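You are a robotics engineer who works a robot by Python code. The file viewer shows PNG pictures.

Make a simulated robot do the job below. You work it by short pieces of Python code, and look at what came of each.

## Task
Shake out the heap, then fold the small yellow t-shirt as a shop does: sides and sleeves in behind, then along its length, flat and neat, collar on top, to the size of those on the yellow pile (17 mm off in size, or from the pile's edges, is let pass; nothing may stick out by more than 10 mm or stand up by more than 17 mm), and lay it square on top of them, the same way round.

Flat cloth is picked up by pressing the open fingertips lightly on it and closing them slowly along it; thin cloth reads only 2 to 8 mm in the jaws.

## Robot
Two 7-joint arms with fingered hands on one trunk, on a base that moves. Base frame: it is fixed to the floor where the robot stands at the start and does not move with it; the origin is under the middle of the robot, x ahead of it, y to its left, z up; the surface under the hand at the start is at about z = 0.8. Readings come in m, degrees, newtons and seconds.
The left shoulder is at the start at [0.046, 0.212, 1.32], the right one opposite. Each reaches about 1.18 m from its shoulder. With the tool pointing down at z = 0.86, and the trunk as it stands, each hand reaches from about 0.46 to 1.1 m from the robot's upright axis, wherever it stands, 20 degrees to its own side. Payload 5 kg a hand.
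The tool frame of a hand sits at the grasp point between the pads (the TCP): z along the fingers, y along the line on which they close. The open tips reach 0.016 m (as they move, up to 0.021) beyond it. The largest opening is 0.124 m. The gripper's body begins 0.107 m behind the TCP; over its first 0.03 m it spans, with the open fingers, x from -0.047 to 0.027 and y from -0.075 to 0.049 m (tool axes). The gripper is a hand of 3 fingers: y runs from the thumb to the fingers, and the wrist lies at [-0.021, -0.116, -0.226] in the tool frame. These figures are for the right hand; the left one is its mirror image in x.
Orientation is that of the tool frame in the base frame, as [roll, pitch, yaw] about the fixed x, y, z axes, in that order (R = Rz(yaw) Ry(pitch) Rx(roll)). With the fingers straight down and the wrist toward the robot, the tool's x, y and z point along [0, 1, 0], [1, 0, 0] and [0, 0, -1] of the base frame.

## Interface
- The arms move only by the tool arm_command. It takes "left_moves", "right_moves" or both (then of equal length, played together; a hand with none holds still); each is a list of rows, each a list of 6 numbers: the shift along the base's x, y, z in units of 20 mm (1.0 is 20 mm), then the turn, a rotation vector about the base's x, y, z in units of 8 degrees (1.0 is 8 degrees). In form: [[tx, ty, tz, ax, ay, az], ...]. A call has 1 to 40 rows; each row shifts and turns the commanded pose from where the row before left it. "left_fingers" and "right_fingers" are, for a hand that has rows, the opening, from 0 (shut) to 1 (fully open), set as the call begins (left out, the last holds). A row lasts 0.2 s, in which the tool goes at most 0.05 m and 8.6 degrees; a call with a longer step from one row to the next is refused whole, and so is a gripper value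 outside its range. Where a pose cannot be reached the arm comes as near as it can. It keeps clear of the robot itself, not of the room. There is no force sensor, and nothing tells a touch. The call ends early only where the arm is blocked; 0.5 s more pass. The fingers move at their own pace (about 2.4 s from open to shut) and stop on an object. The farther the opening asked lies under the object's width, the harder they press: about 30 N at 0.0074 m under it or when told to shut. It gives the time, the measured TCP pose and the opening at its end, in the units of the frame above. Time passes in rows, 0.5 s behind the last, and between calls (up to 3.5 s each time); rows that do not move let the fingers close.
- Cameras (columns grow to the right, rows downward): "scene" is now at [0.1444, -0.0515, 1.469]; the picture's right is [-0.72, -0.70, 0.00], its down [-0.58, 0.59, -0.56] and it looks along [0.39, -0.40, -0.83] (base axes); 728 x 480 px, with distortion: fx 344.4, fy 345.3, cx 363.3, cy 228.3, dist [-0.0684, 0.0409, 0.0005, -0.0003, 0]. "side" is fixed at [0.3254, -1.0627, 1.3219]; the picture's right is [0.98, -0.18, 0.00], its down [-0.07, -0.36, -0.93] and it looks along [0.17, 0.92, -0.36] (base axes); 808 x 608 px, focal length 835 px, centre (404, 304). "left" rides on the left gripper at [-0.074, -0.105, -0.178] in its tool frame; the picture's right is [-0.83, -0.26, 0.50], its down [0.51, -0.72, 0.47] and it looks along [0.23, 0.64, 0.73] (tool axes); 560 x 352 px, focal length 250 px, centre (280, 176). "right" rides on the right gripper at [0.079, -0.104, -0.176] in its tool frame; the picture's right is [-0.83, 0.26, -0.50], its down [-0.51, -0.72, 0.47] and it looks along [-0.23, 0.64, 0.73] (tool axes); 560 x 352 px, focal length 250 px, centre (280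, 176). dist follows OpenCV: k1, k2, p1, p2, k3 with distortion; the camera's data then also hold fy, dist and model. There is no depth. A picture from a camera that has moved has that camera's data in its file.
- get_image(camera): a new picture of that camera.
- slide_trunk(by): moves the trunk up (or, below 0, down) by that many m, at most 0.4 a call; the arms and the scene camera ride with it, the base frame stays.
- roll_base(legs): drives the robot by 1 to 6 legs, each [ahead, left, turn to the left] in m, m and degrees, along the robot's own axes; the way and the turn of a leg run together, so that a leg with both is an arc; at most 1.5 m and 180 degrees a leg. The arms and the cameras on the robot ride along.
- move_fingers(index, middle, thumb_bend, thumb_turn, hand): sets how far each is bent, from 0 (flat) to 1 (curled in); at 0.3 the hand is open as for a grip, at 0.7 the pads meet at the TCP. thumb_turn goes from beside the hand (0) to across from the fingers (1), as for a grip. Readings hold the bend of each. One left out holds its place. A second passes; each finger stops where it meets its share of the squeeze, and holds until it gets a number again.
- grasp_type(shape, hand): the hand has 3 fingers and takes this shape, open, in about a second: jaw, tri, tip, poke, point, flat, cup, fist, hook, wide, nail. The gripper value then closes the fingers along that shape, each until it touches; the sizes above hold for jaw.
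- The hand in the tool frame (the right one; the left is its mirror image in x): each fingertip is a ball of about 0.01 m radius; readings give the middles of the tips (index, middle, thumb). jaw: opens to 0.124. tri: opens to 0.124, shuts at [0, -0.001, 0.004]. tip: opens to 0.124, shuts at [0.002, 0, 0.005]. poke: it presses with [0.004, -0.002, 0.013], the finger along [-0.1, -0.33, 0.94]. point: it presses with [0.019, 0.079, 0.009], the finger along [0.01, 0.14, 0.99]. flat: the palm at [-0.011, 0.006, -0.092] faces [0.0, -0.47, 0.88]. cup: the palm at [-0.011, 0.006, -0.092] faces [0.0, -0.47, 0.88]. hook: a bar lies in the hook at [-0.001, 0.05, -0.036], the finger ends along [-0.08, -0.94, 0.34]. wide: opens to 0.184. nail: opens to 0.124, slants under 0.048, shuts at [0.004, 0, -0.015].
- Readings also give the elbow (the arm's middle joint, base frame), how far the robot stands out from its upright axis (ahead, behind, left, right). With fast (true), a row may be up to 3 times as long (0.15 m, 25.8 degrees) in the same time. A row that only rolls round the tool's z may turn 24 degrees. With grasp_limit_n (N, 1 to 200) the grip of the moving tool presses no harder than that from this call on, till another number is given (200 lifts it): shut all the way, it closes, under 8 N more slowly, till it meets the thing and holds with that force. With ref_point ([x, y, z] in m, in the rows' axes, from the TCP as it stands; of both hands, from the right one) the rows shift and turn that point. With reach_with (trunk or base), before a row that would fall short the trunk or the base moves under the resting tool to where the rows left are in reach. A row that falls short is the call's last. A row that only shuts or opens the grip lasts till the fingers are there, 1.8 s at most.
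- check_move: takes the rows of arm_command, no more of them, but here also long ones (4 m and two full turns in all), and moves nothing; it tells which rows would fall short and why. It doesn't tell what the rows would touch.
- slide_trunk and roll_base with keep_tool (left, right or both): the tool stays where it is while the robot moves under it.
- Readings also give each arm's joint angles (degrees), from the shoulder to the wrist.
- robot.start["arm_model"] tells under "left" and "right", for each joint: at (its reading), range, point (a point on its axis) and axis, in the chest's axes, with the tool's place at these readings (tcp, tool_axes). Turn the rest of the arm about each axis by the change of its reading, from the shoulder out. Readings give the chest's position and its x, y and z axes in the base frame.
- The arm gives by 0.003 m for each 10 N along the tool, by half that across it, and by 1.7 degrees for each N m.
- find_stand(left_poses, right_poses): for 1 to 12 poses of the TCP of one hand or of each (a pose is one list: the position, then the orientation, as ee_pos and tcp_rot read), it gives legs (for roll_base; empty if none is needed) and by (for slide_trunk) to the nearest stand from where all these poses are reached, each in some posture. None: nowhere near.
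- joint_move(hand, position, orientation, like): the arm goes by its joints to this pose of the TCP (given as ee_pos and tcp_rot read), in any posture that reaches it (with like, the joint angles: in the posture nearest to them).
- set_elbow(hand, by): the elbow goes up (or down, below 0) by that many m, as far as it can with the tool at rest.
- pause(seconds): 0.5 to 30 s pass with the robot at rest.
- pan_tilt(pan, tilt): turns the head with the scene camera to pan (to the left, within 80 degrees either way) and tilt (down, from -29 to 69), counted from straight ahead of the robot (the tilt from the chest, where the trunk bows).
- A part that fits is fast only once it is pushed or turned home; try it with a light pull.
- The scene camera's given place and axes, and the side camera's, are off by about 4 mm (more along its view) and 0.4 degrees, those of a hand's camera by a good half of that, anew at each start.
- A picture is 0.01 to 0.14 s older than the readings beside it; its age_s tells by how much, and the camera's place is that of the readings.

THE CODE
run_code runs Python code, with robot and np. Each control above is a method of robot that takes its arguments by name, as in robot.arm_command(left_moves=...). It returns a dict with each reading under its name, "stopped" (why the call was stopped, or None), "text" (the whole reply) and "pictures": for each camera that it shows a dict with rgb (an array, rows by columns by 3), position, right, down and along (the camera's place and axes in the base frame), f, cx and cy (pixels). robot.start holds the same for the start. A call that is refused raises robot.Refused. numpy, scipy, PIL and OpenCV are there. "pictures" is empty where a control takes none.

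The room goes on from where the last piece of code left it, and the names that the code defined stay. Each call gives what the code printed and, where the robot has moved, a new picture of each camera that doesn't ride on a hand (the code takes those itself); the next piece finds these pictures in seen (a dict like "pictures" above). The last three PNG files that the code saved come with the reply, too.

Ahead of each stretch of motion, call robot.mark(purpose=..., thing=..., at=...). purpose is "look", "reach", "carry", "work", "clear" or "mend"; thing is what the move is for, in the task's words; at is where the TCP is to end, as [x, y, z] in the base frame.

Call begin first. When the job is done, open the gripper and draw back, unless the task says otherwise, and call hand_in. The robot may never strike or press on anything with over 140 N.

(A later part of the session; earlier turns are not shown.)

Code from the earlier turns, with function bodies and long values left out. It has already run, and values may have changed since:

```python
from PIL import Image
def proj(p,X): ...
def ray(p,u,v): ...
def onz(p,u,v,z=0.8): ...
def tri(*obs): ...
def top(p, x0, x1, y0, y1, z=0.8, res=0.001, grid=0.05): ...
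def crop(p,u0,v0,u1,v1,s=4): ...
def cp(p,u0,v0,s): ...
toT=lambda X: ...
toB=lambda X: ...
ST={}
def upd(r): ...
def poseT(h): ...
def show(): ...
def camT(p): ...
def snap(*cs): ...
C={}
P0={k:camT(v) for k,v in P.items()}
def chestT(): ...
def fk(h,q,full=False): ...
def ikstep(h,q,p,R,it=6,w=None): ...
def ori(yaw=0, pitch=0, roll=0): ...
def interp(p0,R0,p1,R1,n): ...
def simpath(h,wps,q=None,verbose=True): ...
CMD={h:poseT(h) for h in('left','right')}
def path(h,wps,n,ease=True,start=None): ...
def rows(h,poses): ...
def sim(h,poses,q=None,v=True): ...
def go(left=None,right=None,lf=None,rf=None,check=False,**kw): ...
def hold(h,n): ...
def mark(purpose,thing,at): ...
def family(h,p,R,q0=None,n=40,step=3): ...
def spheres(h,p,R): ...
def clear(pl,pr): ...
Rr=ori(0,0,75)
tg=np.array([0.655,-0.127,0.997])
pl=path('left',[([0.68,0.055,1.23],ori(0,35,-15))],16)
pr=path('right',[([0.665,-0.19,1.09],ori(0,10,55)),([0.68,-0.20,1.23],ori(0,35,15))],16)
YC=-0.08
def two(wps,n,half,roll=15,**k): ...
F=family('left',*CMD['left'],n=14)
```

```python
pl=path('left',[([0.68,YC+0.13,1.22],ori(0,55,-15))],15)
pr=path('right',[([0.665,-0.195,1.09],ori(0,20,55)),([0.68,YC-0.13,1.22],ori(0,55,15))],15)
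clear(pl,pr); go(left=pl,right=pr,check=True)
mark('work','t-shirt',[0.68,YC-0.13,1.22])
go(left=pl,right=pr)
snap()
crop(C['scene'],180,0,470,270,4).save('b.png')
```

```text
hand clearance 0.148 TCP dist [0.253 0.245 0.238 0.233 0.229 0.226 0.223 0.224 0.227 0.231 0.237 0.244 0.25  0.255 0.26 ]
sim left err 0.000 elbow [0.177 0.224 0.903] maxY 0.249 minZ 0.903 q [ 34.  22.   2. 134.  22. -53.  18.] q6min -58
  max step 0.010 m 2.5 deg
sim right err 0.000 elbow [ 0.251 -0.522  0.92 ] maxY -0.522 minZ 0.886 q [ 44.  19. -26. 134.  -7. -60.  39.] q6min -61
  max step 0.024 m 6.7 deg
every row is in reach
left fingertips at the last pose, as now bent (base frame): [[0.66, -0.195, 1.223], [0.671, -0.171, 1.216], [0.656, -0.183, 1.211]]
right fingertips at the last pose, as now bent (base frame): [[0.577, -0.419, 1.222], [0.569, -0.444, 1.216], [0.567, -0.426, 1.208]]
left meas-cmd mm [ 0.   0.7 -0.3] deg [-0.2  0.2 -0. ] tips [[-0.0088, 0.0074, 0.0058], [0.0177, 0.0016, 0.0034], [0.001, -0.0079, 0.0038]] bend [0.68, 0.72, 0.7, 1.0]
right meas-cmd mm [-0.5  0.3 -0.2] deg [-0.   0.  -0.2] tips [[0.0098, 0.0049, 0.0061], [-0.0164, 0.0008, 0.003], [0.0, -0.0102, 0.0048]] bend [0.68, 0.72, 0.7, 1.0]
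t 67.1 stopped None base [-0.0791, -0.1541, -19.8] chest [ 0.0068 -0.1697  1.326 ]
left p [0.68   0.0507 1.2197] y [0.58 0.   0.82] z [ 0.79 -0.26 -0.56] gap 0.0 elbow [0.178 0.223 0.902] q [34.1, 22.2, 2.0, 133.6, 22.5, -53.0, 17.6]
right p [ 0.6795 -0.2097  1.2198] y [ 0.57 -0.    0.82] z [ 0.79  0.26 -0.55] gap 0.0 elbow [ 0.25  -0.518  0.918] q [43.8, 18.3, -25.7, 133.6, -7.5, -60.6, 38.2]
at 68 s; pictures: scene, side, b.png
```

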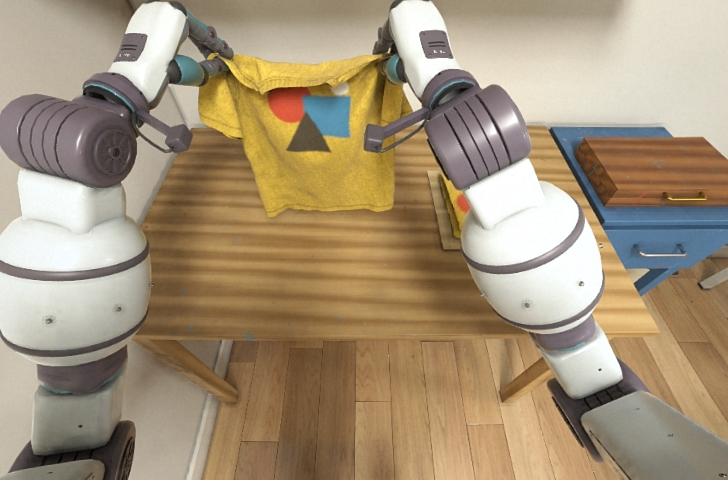

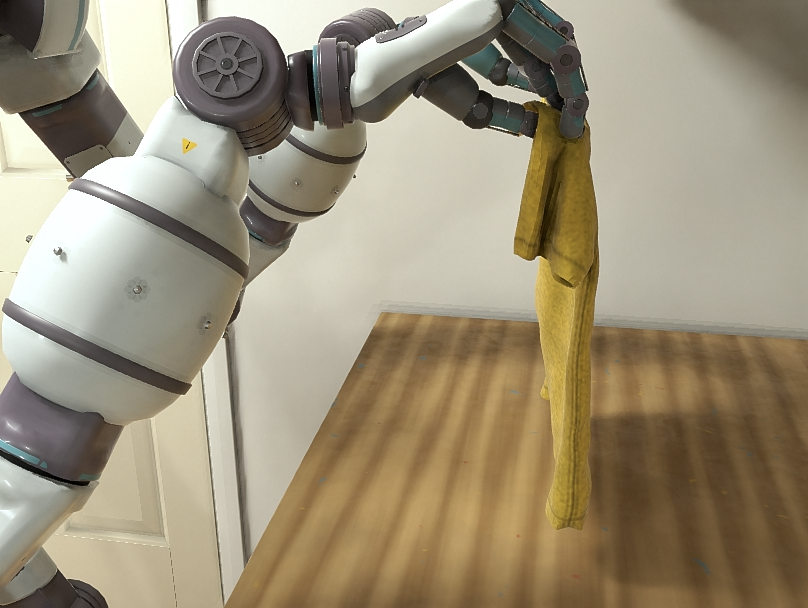

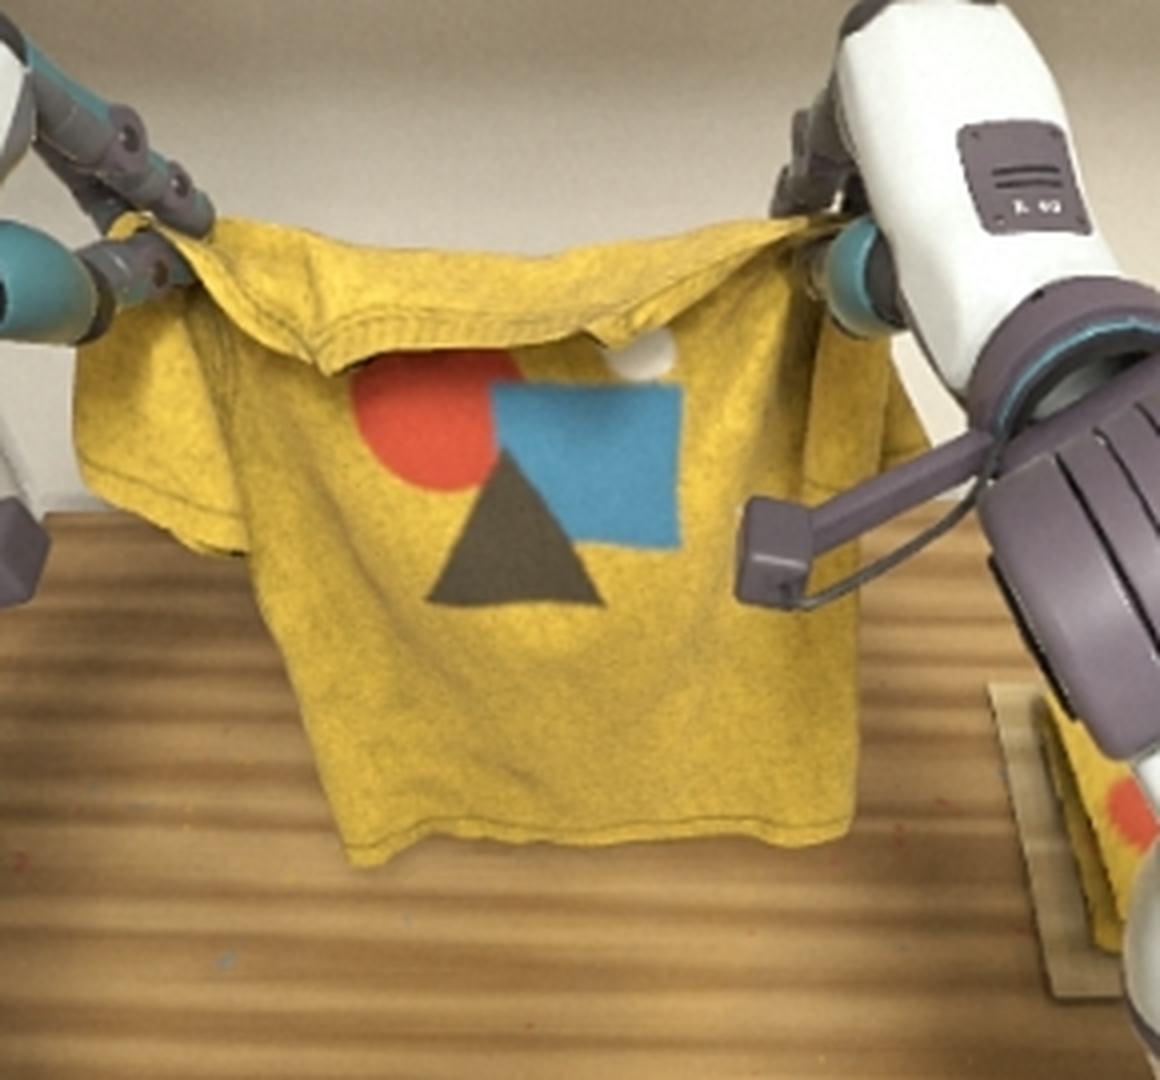

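```python
S=cp(C['scene'],180,0,4); D=cp(C['side'],0,0,1)
print('hem R',*tri(S(845,835),D(568,528))); print('hem L',*tri(S(365,865),D(545,398)))
HALF=0.137
def both(x,z,p,half=None,roll=12):
    half=half or HALF
    return (np.array([x,YC+half,z]),ori(0,p,-roll)),(np.array([x,YC-half,z]),ori(0,p,roll))
seq=[both(0.68,1.225,50,0.134),both(0.68,1.23,45),both(0.68,1.23,45),both(0.66,1.28,50),both(0.70,1.21,40),both(0.70,1.21,40),both(0.66,1.28,50),both(0.70,1.21,40),both(0.70,1.21,40),both(0.70,1.21,40)]
pl=[s[0] for s in seq]; pr=[s[1] for s in seq]
sim('left',pl); sim('right',pr)
mark('work','shake out the t-shirt',pr[-1][0])
go(left=pl,right=pr,fast=True)
snap()
crop(C['scene'],180,0,470,270,4).save('b.png')
```

```text
hem R [ 0.7061 -0.2356  0.8476] [array([-0.7, -1.7]), array([-3.7,  3.1])]
hem L [0.6875 0.0544 0.8336] [array([0.2, 0.5]), array([ 0.8, -0.8])]
sim left err 0.000 elbow [0.243 0.236 0.939] maxY 0.240 minZ 0.914 q [ 44.  24.  -1. 130.  23. -73.  21.] q6min -73
sim right err 0.000 elbow [ 0.309 -0.503  0.952] maxY -0.502 minZ 0.932 q [ 52.  17. -25. 130.   2. -79.  36.] q6min -79
left meas-cmd mm [-0.1  0.3 -0.7] deg [ 0.1  0.1 -0. ] tips [[-0.0088, 0.0074, 0.0058], [0.0177, 0.0017, 0.0044], [0.001, -0.0079, 0.0038]] bend [0.68, 0.72, 0.7, 1.0]
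right meas-cmd mm [-0.2  0.  -0.6] deg [ 0.2 -0.3 -0. ] tips [[0.0098, 0.0049, 0.0061], [-0.0164, 0.0008, 0.003], [0.0004, -0.0101, 0.0057]] bend [0.68, 0.72, 0.7, 1.0]
t 70.7 stopped None base [-0.0794, -0.1541, -19.8] chest [ 0.0066 -0.1702  1.3262]
left p [0.6999 0.0573 1.2093] y [ 0.77 -0.    0.64] z [ 0.63 -0.21 -0.75] gap 0.0 elbow [0.243 0.234 0.938] q [43.7, 23.8, -1.0, 130.0, 23.5, -72.9, 20.8]
right p [ 0.6998 -0.217   1.2094] y [ 0.76 -0.    0.65] z [ 0.63  0.21 -0.75] gap 0.0 elbow [ 0.306 -0.502  0.95 ] q [51.8, 16.3, -24.7, 129.7, 1.9, -78.6, 35.5]
at 73 s; pictures: scene, side, b.png
```

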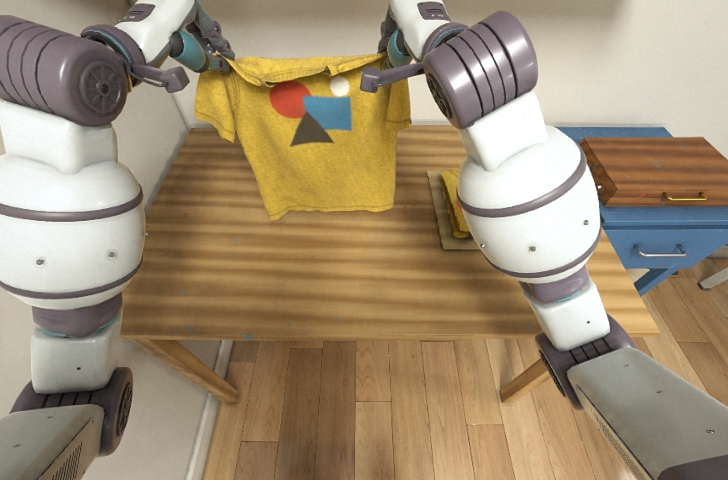

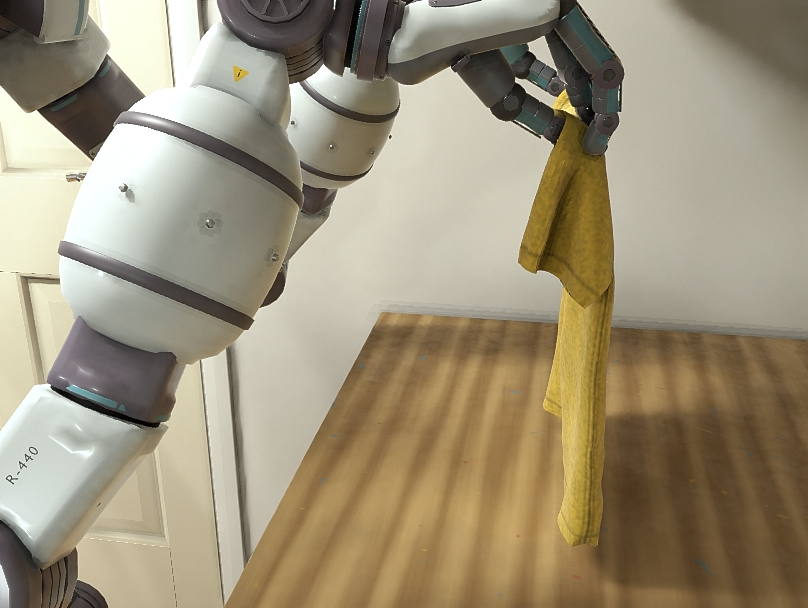

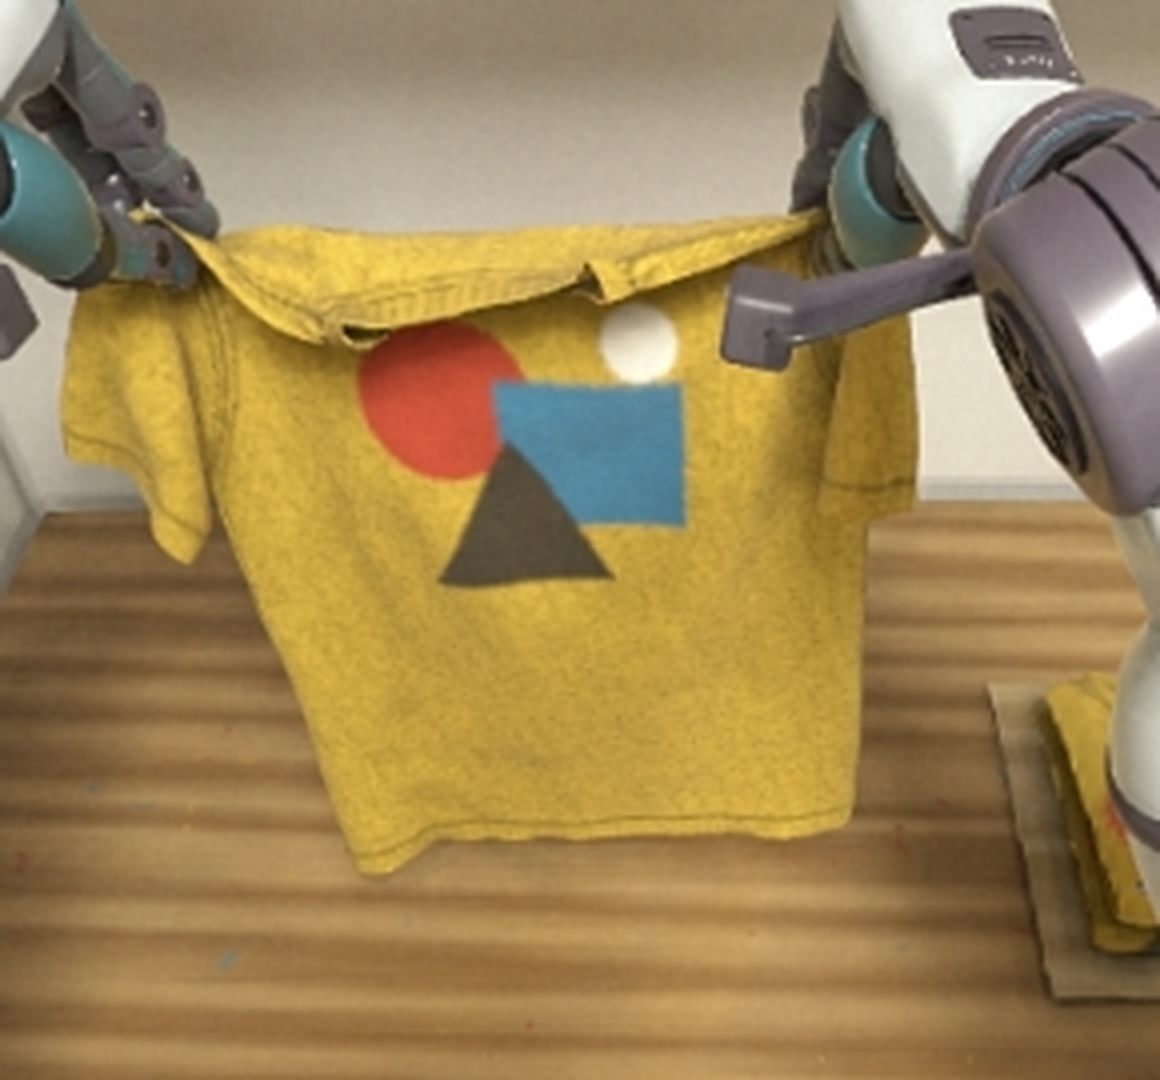

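```python
pl,pr=two([(0.82,1.205,65),(0.95,1.205,72)],12,HALF,roll=12)
go(left=pl,right=pr,check=True)
mark('work','lay the t-shirt flat',[0.53,YC-HALF,0.83])
go(left=pl,right=pr)
pl,pr=two([(0.925,1.165,68),(0.77,1.02,42),(0.62,0.885,15),(0.565,0.865,5)],26,HALF,roll=12)
sim('left',pl); sim('right',pr)
go(left=pl,right=pr)
snap()
crop(C['scene'],180,130,470,330,4).save('b.png')
```

```text
sim left err 0.000 elbow [0.316 0.186 0.966] maxY 0.228 minZ 0.915 q [ 54.  18. -10.  89.  20. -11.   8.] q6min -68
  max step 0.026 m 5.2 deg
sim right err 0.000 elbow [ 0.339 -0.422  0.959] maxY -0.422 minZ 0.927 q [ 56.   6. -19.  89. -25. -16.  43.] q6min -75
  max step 0.026 m 5.2 deg
every row is in reach
left fingertips at the last pose, as now bent (base frame): [[0.916, -0.28, 1.21], [0.927, -0.255, 1.204], [0.915, -0.268, 1.196]]
right fingertips at the last pose, as now bent (base frame): [[0.829, -0.517, 1.208], [0.821, -0.542, 1.204], [0.822, -0.525, 1.193]]
left meas-cmd mm [ 0.3 -0.   0.2] deg [0.2 0.  0. ] tips [[-0.0088, 0.0074, 0.0058], [0.0189, 0.0017, 0.0047], [0.001, -0.0079, 0.0038]] bend [0.68, 0.72, 0.7, 1.0]
right meas-cmd mm [-0.6 -0.1 -0.8] deg [-0.2  0.1  0.3] tips [[0.0098, 0.0049, 0.0061], [-0.0164, 0.0008, 0.003], [0.0004, -0.0112, 0.0047]] bend [0.68, 0.72, 0.7, 1.0]
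t 76.9 stopped None base [-0.0792, -0.1542, -19.8] chest [ 0.0065 -0.1701  1.3258]
left p [0.9503 0.057  1.2052] y [ 0.31 -0.    0.95] z [ 0.93 -0.21 -0.3 ] gap 0.0 elbow [0.316 0.187 0.967] q [53.7, 18.5, -10.4, 89.2, 19.9, -11.3, 8.1]
right p [ 0.9494 -0.2171  1.2042] y [0.31 0.01 0.95] z [ 0.93  0.21 -0.31] gap 0.0 elbow [ 0.339 -0.421  0.958] q [55.5, 6.1, -18.7, 89.0, -23.4, -16.2, 40.8]
sim left err 0.000 elbow [0.046 0.241 0.884] maxY 0.241 minZ 0.879 q [ 17.  25.  -3. 126.  25. -76.  22.] q6min -76
sim right err 0.000 elbow [ 0.118 -0.527  0.871] maxY -0.422 minZ 0.871 q [ 26.  20. -28. 126.   7. -81.  40.] q6min -81
left meas-cmd mm [0.1 0.5 0.1] deg [-0.1 -0.3  0. ] tips [[-0.0088, 0.0074, 0.0058], [0.0187, 0.0019, 0.0041], [0.0014, -0.0074, 0.0039]] bend [0.68, 0.71, 0.7, 1.0]
right meas-cmd mm [-1.2  0.2 -0.4] deg [-0.1 -0.1  0. ] tips [[0.0104, 0.0059, 0.0065], [-0.0164, 0.0008, 0.003], [0.0002, -0.0098, 0.0052]] bend [0.68, 0.72, 0.7, 1.0]
t 83.0 stopped None base [-0.0791, -0.1541, -19.8] chest [ 0.0063 -0.1699  1.3263]
left p [0.5651 0.0575 0.8651] y [1.   0.   0.09] z [ 0.09 -0.21 -0.97] gap 0.0 elbow [0.045 0.244 0.885] q [16.5, 25.2, -3.4, 126.0, 24.9, -75.1, 22.5]
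right p [ 0.5638 -0.2168  0.8646] y [1.   0.   0.09] z [ 0.09  0.21 -0.97] gap 0.0 elbow [ 0.118 -0.532  0.874] q [26.4, 20.4, -28.2, 125.7, 6.9, -80.6, 40.7]
at 84 s; pictures: scene, side, b.png
```

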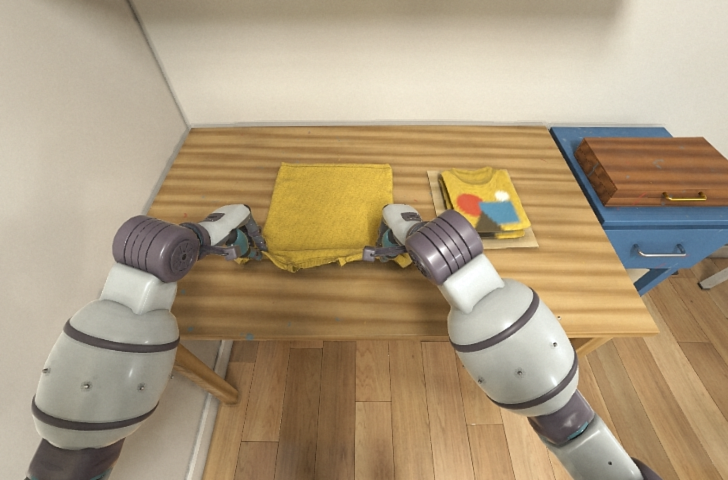

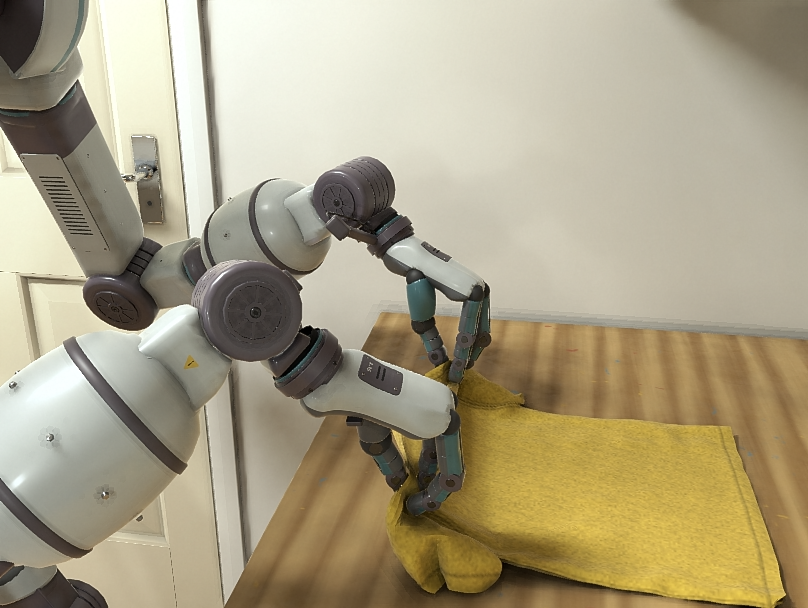

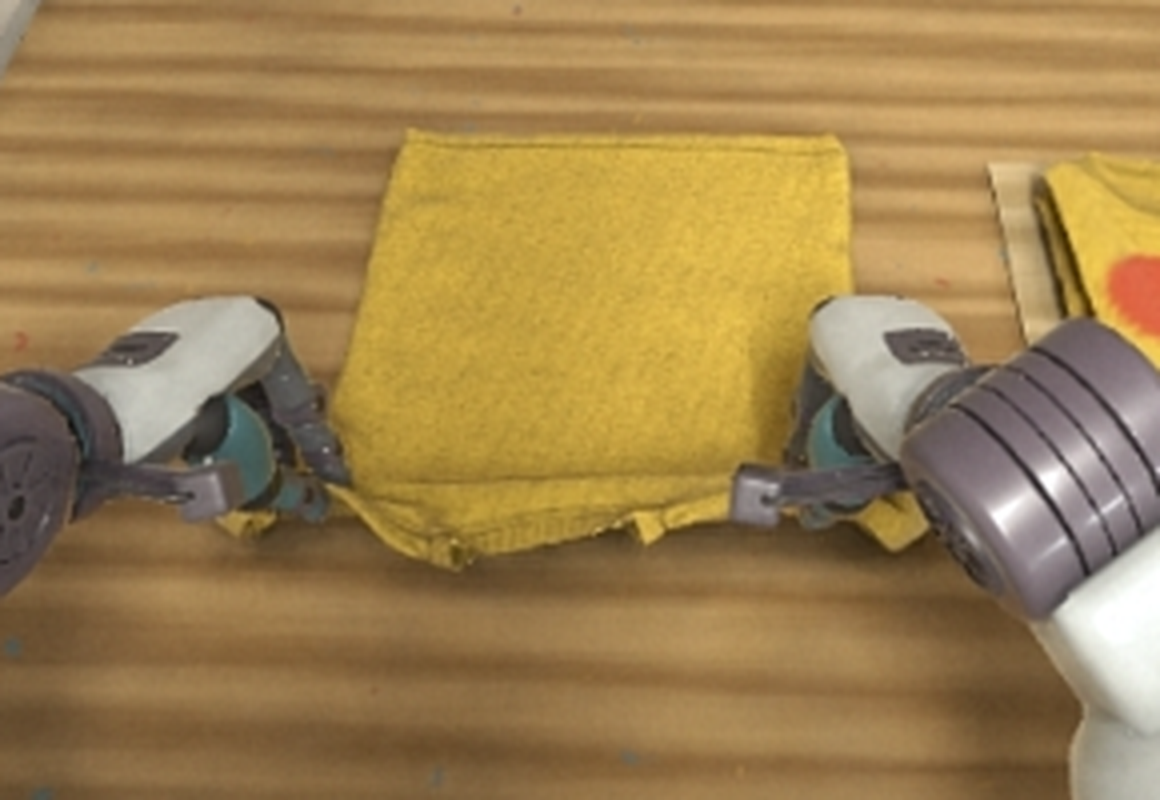

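```python
pl,pr=two([(0.535,0.855,12),(0.528,0.828,22)],7,HALF,roll=8)
go(left=pl,right=pr)
mark('clear','t-shirt',[0.50,YC-0.2,0.93])
go(left=hold('left',2),right=hold('right',2),lf=0.3,rf=0.3)
snap('left','right')
crop(C['left'],150,120,560,352,2).save('l.png'); crop(C['right'],0,120,410,352,2).save('r.png')
pl=path('left',[([0.512,YC+HALF+0.003,0.85],ori(0,20,-8)),([0.50,YC+0.19,0.94],ori(-10,5,0))],7)
pr=path('right',[([0.512,YC-HALF-0.003,0.85],ori(0,20,8)),([0.50,YC-0.19,0.94],ori(10,5,0))],7)
sim('left',pl); sim('right',pr)
go(left=pl,right=pr)
snap()
top(C['scene'],0.42,0.98,-0.40,0.24,res=0.0006,z=0.805).save('t1.png')
```

```text
left meas-cmd mm [ 0.4  0.3 -0.2] deg [ 0.2 -0.1 -0.2] tips [[-0.0088, 0.0074, 0.0058], [0.0187, 0.0019, 0.0041], [0.0014, -0.0074, 0.0039]] bend [0.68, 0.71, 0.7, 1.0]
right meas-cmd mm [-0.2 -0.2 -0.7] deg [-0.3  0.1  0.2] tips [[0.01, 0.0052, 0.0064], [-0.0164, 0.0008, 0.003], [0.0002, -0.0098, 0.0052]] bend [0.68, 0.72, 0.7, 1.0]
t 85.5 stopped None base [-0.0791, -0.1542, -19.8] chest [ 0.0066 -0.17    1.3267]
left p [0.5284 0.0573 0.8278] y [ 0.93 -0.    0.38] z [ 0.37 -0.14 -0.92] gap 0.0 elbow [-0.079  0.218  0.887] q [0.4, 21.9, -2.6, 129.2, 10.6, -48.9, 19.8]
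right p [ 0.5278 -0.2172  0.8273] y [0.93 0.01 0.37] z [ 0.37  0.14 -0.92] gap 0.0 elbow [ 0.017 -0.552  0.872] q [13.7, 23.2, -33.2, 128.0, -17.4, -60.7, 46.9]
left meas-cmd mm [ 0.3  0.3 -0.6] deg [ 0.1 -0.  -0.1] tips [[-0.0085, 0.0277, 0.0039], [0.015, 0.028, 0.0056], [0.0002, -0.0301, 0.0031]] bend [0.58, 0.58, 0.58, 1.0]
right meas-cmd mm [-0.2 -0.2 -0.8] deg [-0.3  0.1  0.2] tips [[0.0079, 0.0277, 0.005], [-0.0148, 0.0282, 0.005], [-0.0005, -0.0304, 0.0041]] bend [0.58, 0.58, 0.58, 1.0]
t 87.2 stopped None base [-0.0791, -0.1542, -19.8] chest [ 0.0067 -0.17    1.3266]
left p [0.5283 0.0573 0.8274] y [ 0.93 -0.    0.37] z [ 0.37 -0.14 -0.92] gap 0.0382 elbow [-0.079  0.218  0.886] q [0.4, 21.9, -2.6, 129.2, 10.6, -48.9, 19.8]
right p [ 0.5278 -0.2172  0.8272] y [0.93 0.01 0.37] z [ 0.37  0.14 -0.92] gap 0.0372 elbow [ 0.017 -0.552  0.872] q [13.7, 23.2, -33.2, 128.0, -17.4, -60.7, 46.9]
sim left err 0.000 elbow [0.027 0.336 0.942] maxY 0.336 minZ 0.889 q [ 13.  38.   1. 138.  32. -82.  18.] q6min -82
sim right err 0.000 elbow [ 0.134 -0.592  0.903] maxY -0.553 minZ 0.872 q [ 29.  28. -28. 139.  12. -94.  32.] q6min -94
left meas-cmd mm [ 0.3  0.5 -0.3] deg [-0.2 -0.2  0. ] tips [[-0.0085, 0.0277, 0.0039], [0.015, 0.028, 0.0056], [0.0001, -0.0292, 0.0032]] bend [0.58, 0.58, 0.58, 1.0]
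right meas-cmd mm [-0.8  0.2 -0.7] deg [ 0.  -0.2  0.2] tips [[0.0079, 0.0277, 0.005], [-0.0148, 0.0282, 0.005], [-0.0005, -0.0304, 0.0041]] bend [0.58, 0.58, 0.58, 1.0]
t 89.1 stopped None base [-0.0791, -0.1542, -19.8] chest [ 0.0072 -0.1696  1.3257]
left p [0.5003 0.1105 0.9397] y [ 0.98 -0.17  0.09] z [ 0.09 -0.02 -1.  ] gap 0.038 elbow [0.027 0.337 0.941] q [13.3, 37.9, 1.4, 138.0, 32.1, -82.0, 18.4]
right p [ 0.4992 -0.2698  0.9393] y [0.98 0.18 0.09] z [ 0.09  0.02 -1.  ] gap 0.0372 elbow [ 0.132 -0.592  0.901] q [28.7, 28.0, -27.9, 139.5, 11.6, -94.2, 32.3]
at 89 s; pictures: scene, side, l.png, r.png, t1.png
```

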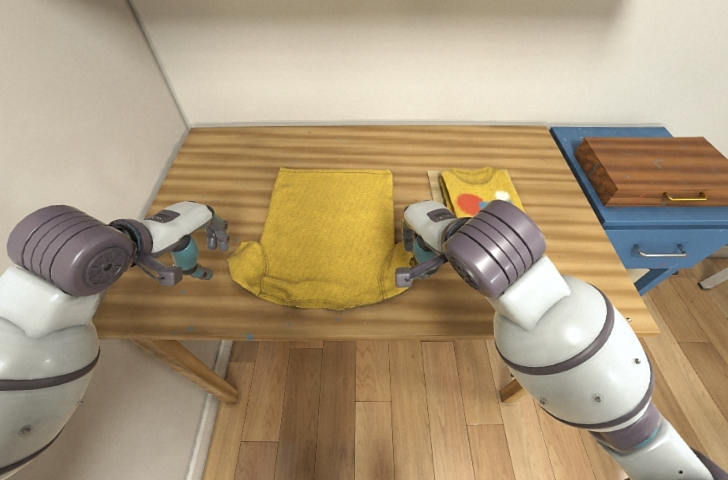

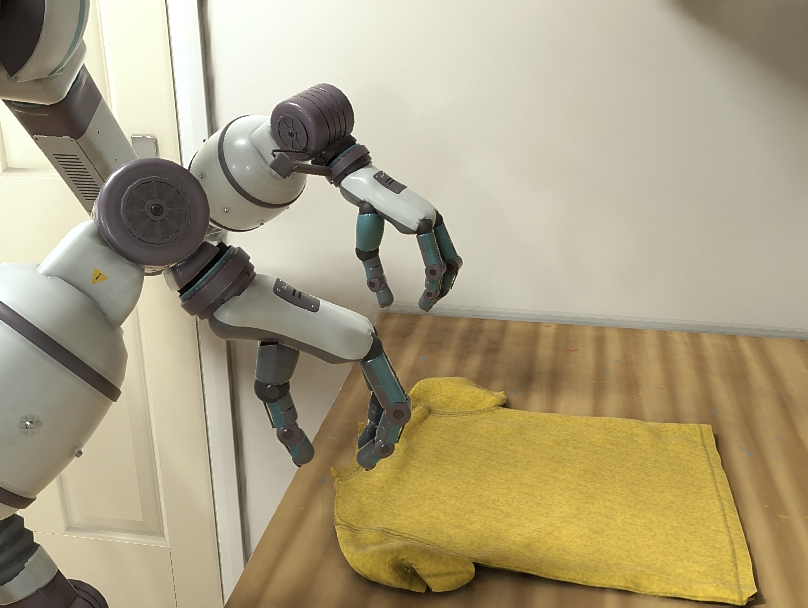

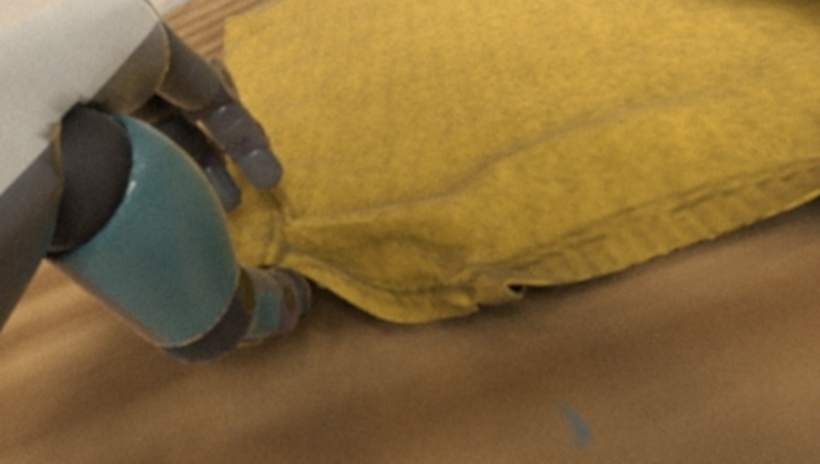

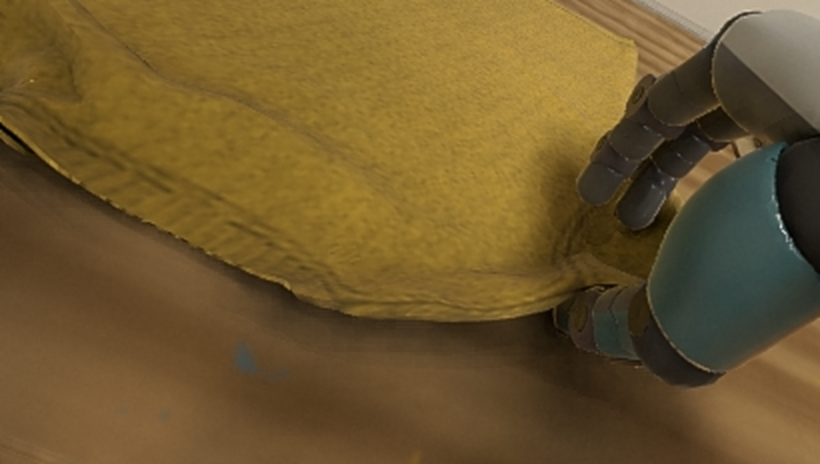

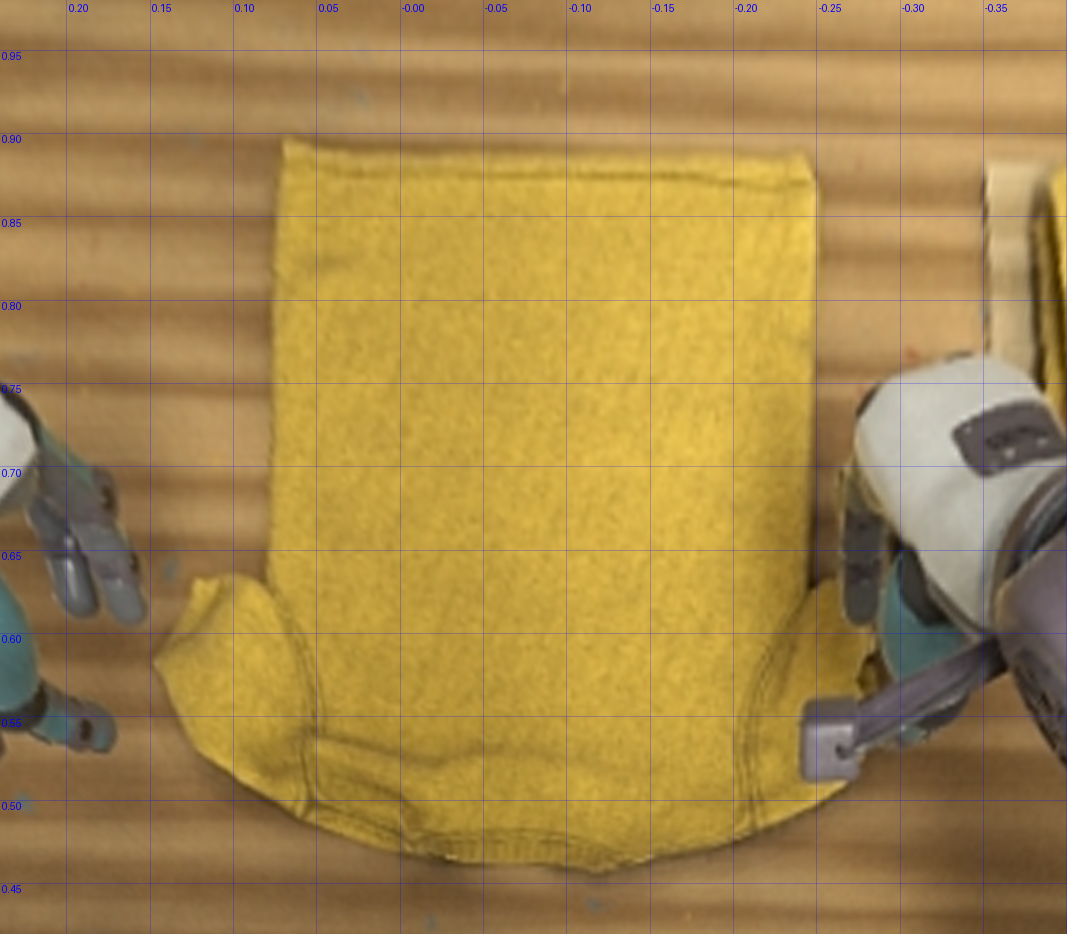

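```python
print(ST['stands out'])
_go=go
def go(left=None,right=None,check=False,**kw):
    if left is not None and not check:
        q=np.array(ST['left_joint angles'],float); m=0
        for p,R in left:
            q,e=ikstep('left',q,np.array(p),R,4); m=max(m,fk('left',q,True)[2][3][1])
        assert m<0.295, 'left elbow would reach Y=%.3f'%m
    return _go(left=left,right=right,check=check,**kw)
F=family('left',*CMD['left'],n=24)
for i,q,e,er in F[::3]: print(i,e.round(3),q.round(0))
mark('mend','left elbow off the wall',CMD['left'][0])
r=upd(robot.set_elbow(hand='left',by=-0.07)); show(); print(ST['stands out'])
snap()
crop(C['side'],320,360,530,608,4).save('a.png')
Image.fromarray(C['left']['rgb']).resize((1120,704),Image.LANCZOS).save('l.png')
Image.fromarray(C['right']['rgb']).resize((1120,704),Image.LANCZOS).save('r.png')
```

```text
[0.6, 0.26, 0.6, 0.51]
-24 [0.091 0.497 1.181] [ 33.  74. -35. 138.  32. -61.  54.]
-21 [0.083 0.491 1.161] [ 28.  72. -28. 138.  33. -62.  51.]
-18 [0.074 0.483 1.136] [ 23.  69. -23. 138.  33. -64.  48.]
-15 [0.064 0.47  1.106] [ 20.  65. -17. 138.  34. -67.  44.]
-12 [0.054 0.453 1.073] [ 17.  60. -12. 138.  34. -69.  39.]
-9 [0.044 0.43  1.038] [ 15.  55.  -8. 138.  34. -73.  34.]
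-6 [0.037 0.403 1.004] [ 14.  49.  -5. 138.  33. -76.  29.]
-3 [0.031 0.372 0.971] [ 14.  44.  -2. 138.  33. -79.  24.]
0 [0.028 0.337 0.941] [ 14.  38.   1. 138.  32. -83.  19.]
3 [0.028 0.299 0.914] [ 14.  32.   4. 138.  31. -86.  13.]
6 [0.03  0.258 0.891] [ 14.  26.   6. 138.  29. -89.   8.]
9 [0.035 0.216 0.872] [ 15.  21.   9. 138.  27. -92.   2.]
12 [0.042 0.173 0.858] [ 16.  15.  11. 138.  25. -94.  -3.]
15 [0.052 0.129 0.848] [ 18.   9.  14. 138.  23. -97.  -9.]
18 [0.063 0.086 0.843] [ 19.   4.  16. 138.  20. -99. -14.]
21 [0.077 0.043 0.842] [  21.   -1.   19.  138.   18. -101.  -20.]
24 [0.092 0.002 0.846] [  23.   -6.   22.  138.   15. -103.  -26.]
t 90.5 stopped None base [-0.0791, -0.1542, -19.8] chest [ 0.0071 -0.1705  1.326 ]
left p [0.5008 0.1097 0.9399] y [ 0.98 -0.17  0.09] z [ 0.09 -0.02 -1.  ] gap 0.038 elbow [0.037 0.194 0.865] q [15.7, 17.8, 10.1, 137.8, 26.5, -92.8, -0.6]
right p [ 0.4994 -0.2703  0.9397] y [0.98 0.18 0.09] z [ 0.09  0.02 -1.  ] gap 0.0372 elbow [ 0.134 -0.595  0.904] q [29.0, 28.4, -28.2, 139.5, 11.7, -94.1, 32.8]
[0.6, 0.26, 0.44, 0.51]
at 90 s; pictures: scene, side, a.png, l.png, r.png
```

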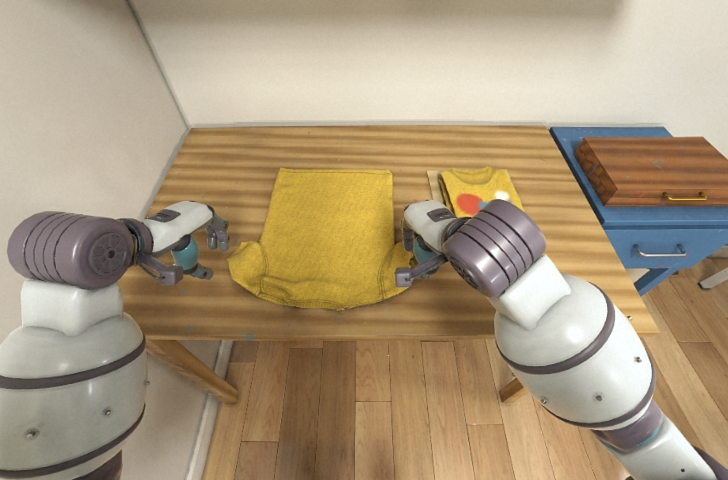

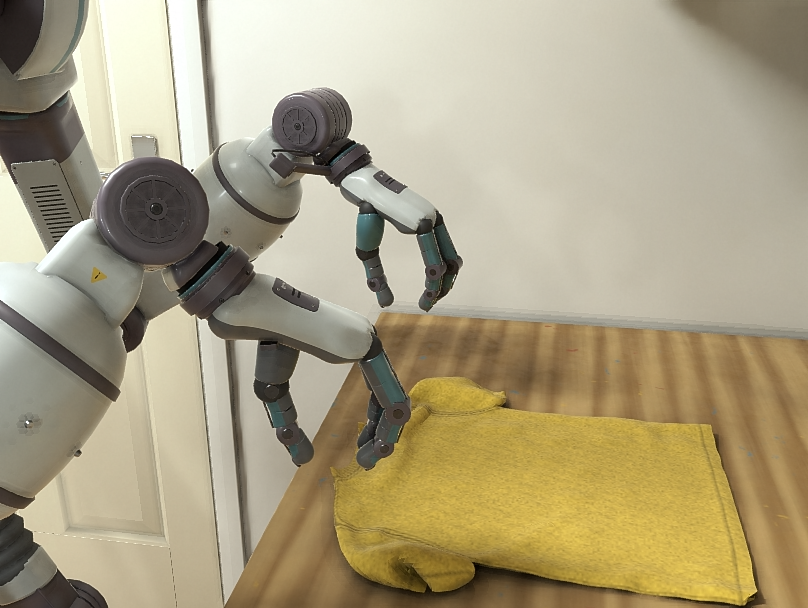

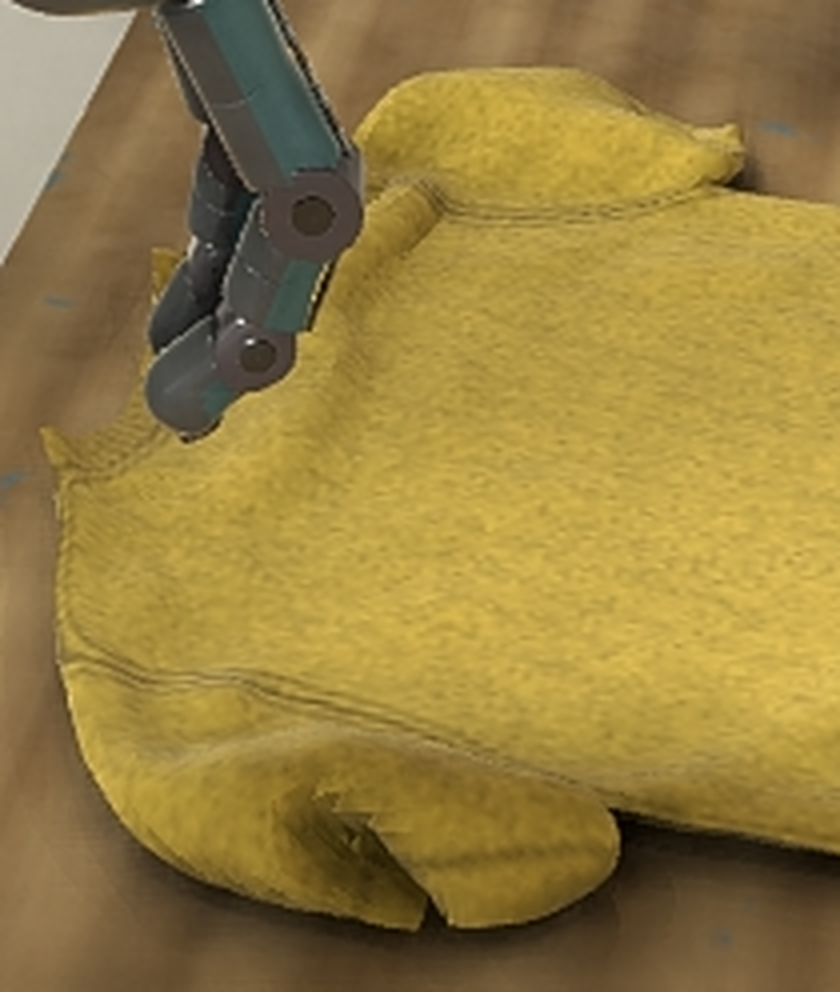

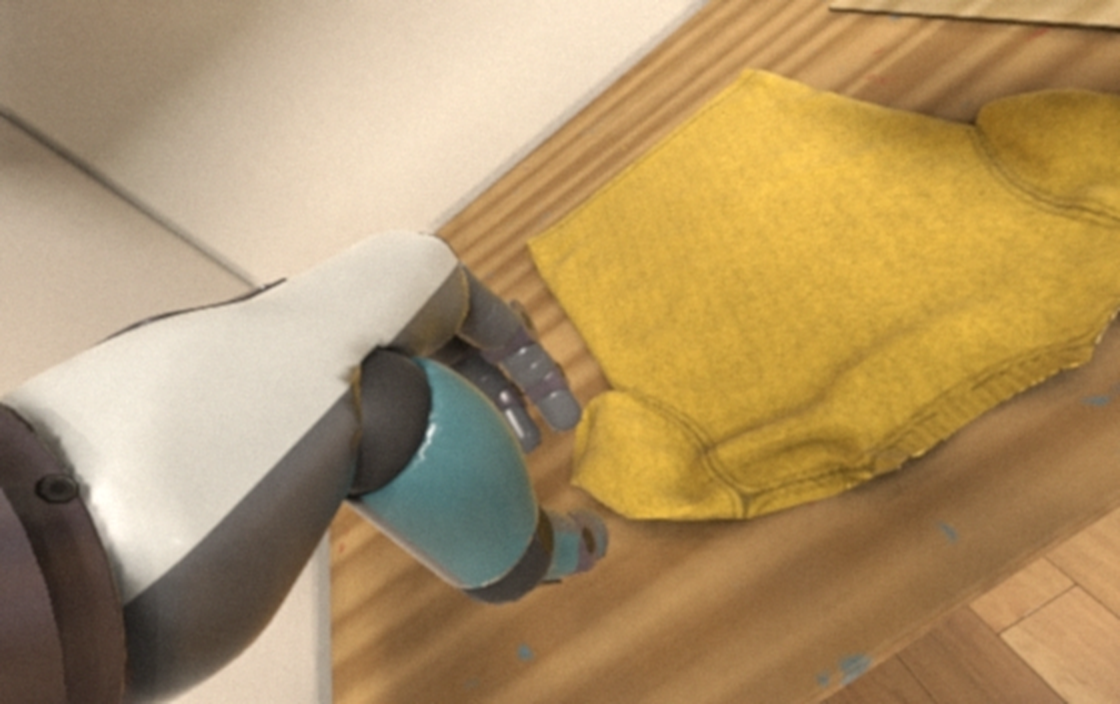

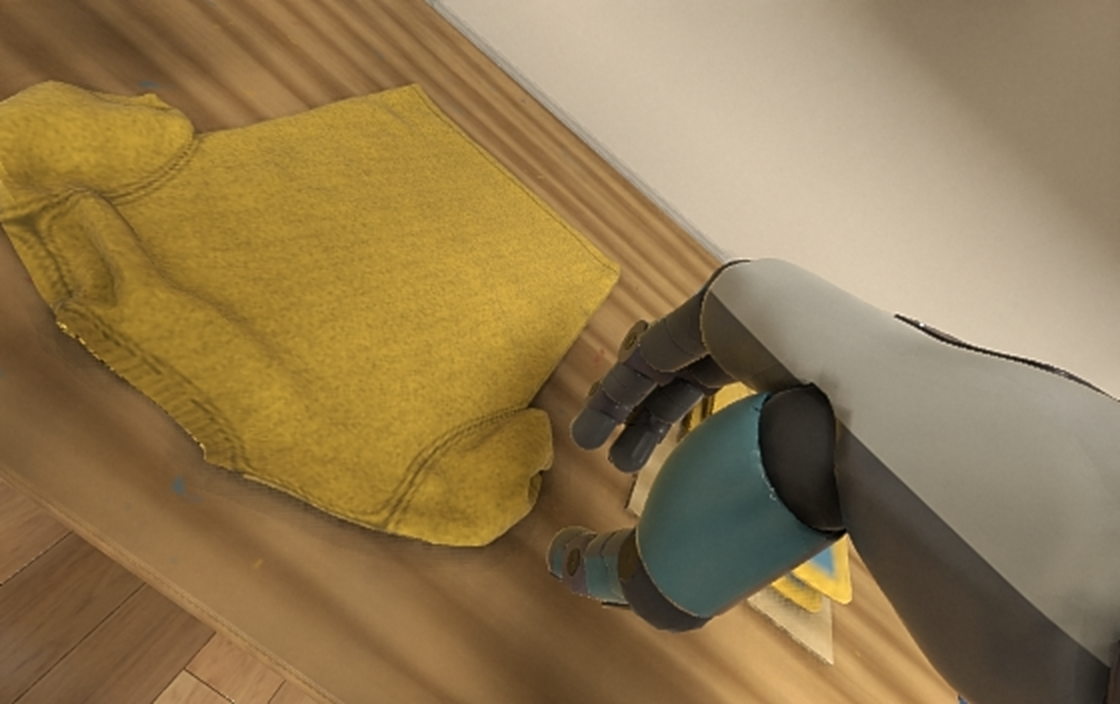

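```python
S1=cp(C['scene'],420,155,9); S0=cp(P0['scene'],355,95,8); R0=cp(P0['right'],185,150,7)
for n,a,b in[('NL',(362,672),(520,585)),('NR',(995,640),(940,410)),('FL',(195,170),(195,243)),('FR',(765,135),(600,92)),('collarR',(630,108),(490,100)),('collarL',(295,120),(250,183)),('lowNL',(310,738),(490,655)),('lowNR',(940,718),(915,490)),('blueTL',(528,428),(552,362)),('blueBR',(895,598),(872,400)),('blueTR',(815,412),(740,285)),('cardFL',(63,143),(60,272)),('cardNL',(213,850),(457,770)),('cardNR',(1072,828),(1030,530))]:
    X,e=tri(S1(*a),S0(*b)); print(n,X,e,' z=.843:',onz(*S1(*a),z=.843)[:2],onz(*S0(*b),z=.843)[:2])
top(C['right'],0.44,0.92,-0.34,0.2,res=0.0005,z=0.805).save('t1.png')
top(C['left'],0.44,0.92,-0.34,0.2,res=0.0005,z=0.805).save('t2.png')
top(C['side'],0.44,0.92,-0.34,0.2,res=0.0005,z=0.805).save('t3.png')
FLAT=dict(C)
```

```text
NL [ 0.6475 -0.3988  0.8342] [array([-0. , -0.1]), array([0.1, 0.1])]  z=.843: [ 0.6403 -0.3956] [ 0.6411 -0.3934]
NR [ 0.6611 -0.5749  0.8293] [array([-0. ,  0.2]), array([-0. , -0.2])]  z=.843: [ 0.6509 -0.5665] [ 0.6496 -0.5622]
FL [ 0.8391 -0.3818  0.8345] [array([ 0. , -0.4]), array([0.1, 0.3])]  z=.843: [ 0.8286 -0.3788] [ 0.8313 -0.3771]
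FR [ 0.8569 -0.5617  0.8315] [array([-0. ,  0.3]), array([-0.1, -0.3])]  z=.843: [ 0.8454 -0.5551] [ 0.843  -0.5511]
collarR [ 0.8741 -0.5248  0.8274] [array([-0. ,  0.1]), array([-0. , -0.1])]  z=.843: [ 0.857  -0.5163] [ 0.8562 -0.5118]
collarL [ 0.863  -0.4165  0.8326] [array([-0. , -0.2]), array([0.1, 0.2])]  z=.843: [ 0.8507 -0.4124] [ 0.852  -0.4098]
lowNL [ 0.6453 -0.39    0.8081] [array([-0. , -0.1]), array([0. , 0.1])]  z=.843: [ 0.6191 -0.3785] [ 0.6196 -0.3695]
lowNR [ 0.6555 -0.5688  0.8006] [array([-0. ,  0.5]), array([-0.1, -0.4])]  z=.843: [ 0.6252 -0.5441] [ 0.6221 -0.532 ]
blueTL [ 0.7244 -0.4564  0.8441] [array([-0. ,  0.1]), array([-0. , -0.1])]  z=.843: [ 0.7256 -0.457 ] [ 0.7251 -0.4572]
blueBR [ 0.6598 -0.5401  0.8483] [array([-0. ,  0.3]), array([-0.1, -0.2])]  z=.843: [ 0.6651 -0.5435] [ 0.6633 -0.5444]
blueTR [ 0.7393 -0.5446  0.8345] [array([-0. ,  0.2]), array([-0. , -0.2])]  z=.843: [ 0.732  -0.5398] [ 0.7308 -0.537 ]
cardFL [ 0.8917 -0.3536  0.7949] [array([-0. ,  0.3]), array([-0.1, -0.2])]  z=.843: [ 0.8401 -0.3408] [ 0.838  -0.3281]
cardNL [ 0.616  -0.3616  0.7971] [array([0. , 0.1]), array([-0. , -0.1])]  z=.843: [ 0.5846 -0.3487] [ 0.5841 -0.3368]
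cardNR [ 0.6272 -0.6009  0.791 ] [array([-0. , -0.1]), array([0.1, 0.1])]  z=.843: [ 0.5905 -0.5681] [ 0.5912 -0.555 ]
at 90 s; pictures: t1.png, t2.png, t3.png
```

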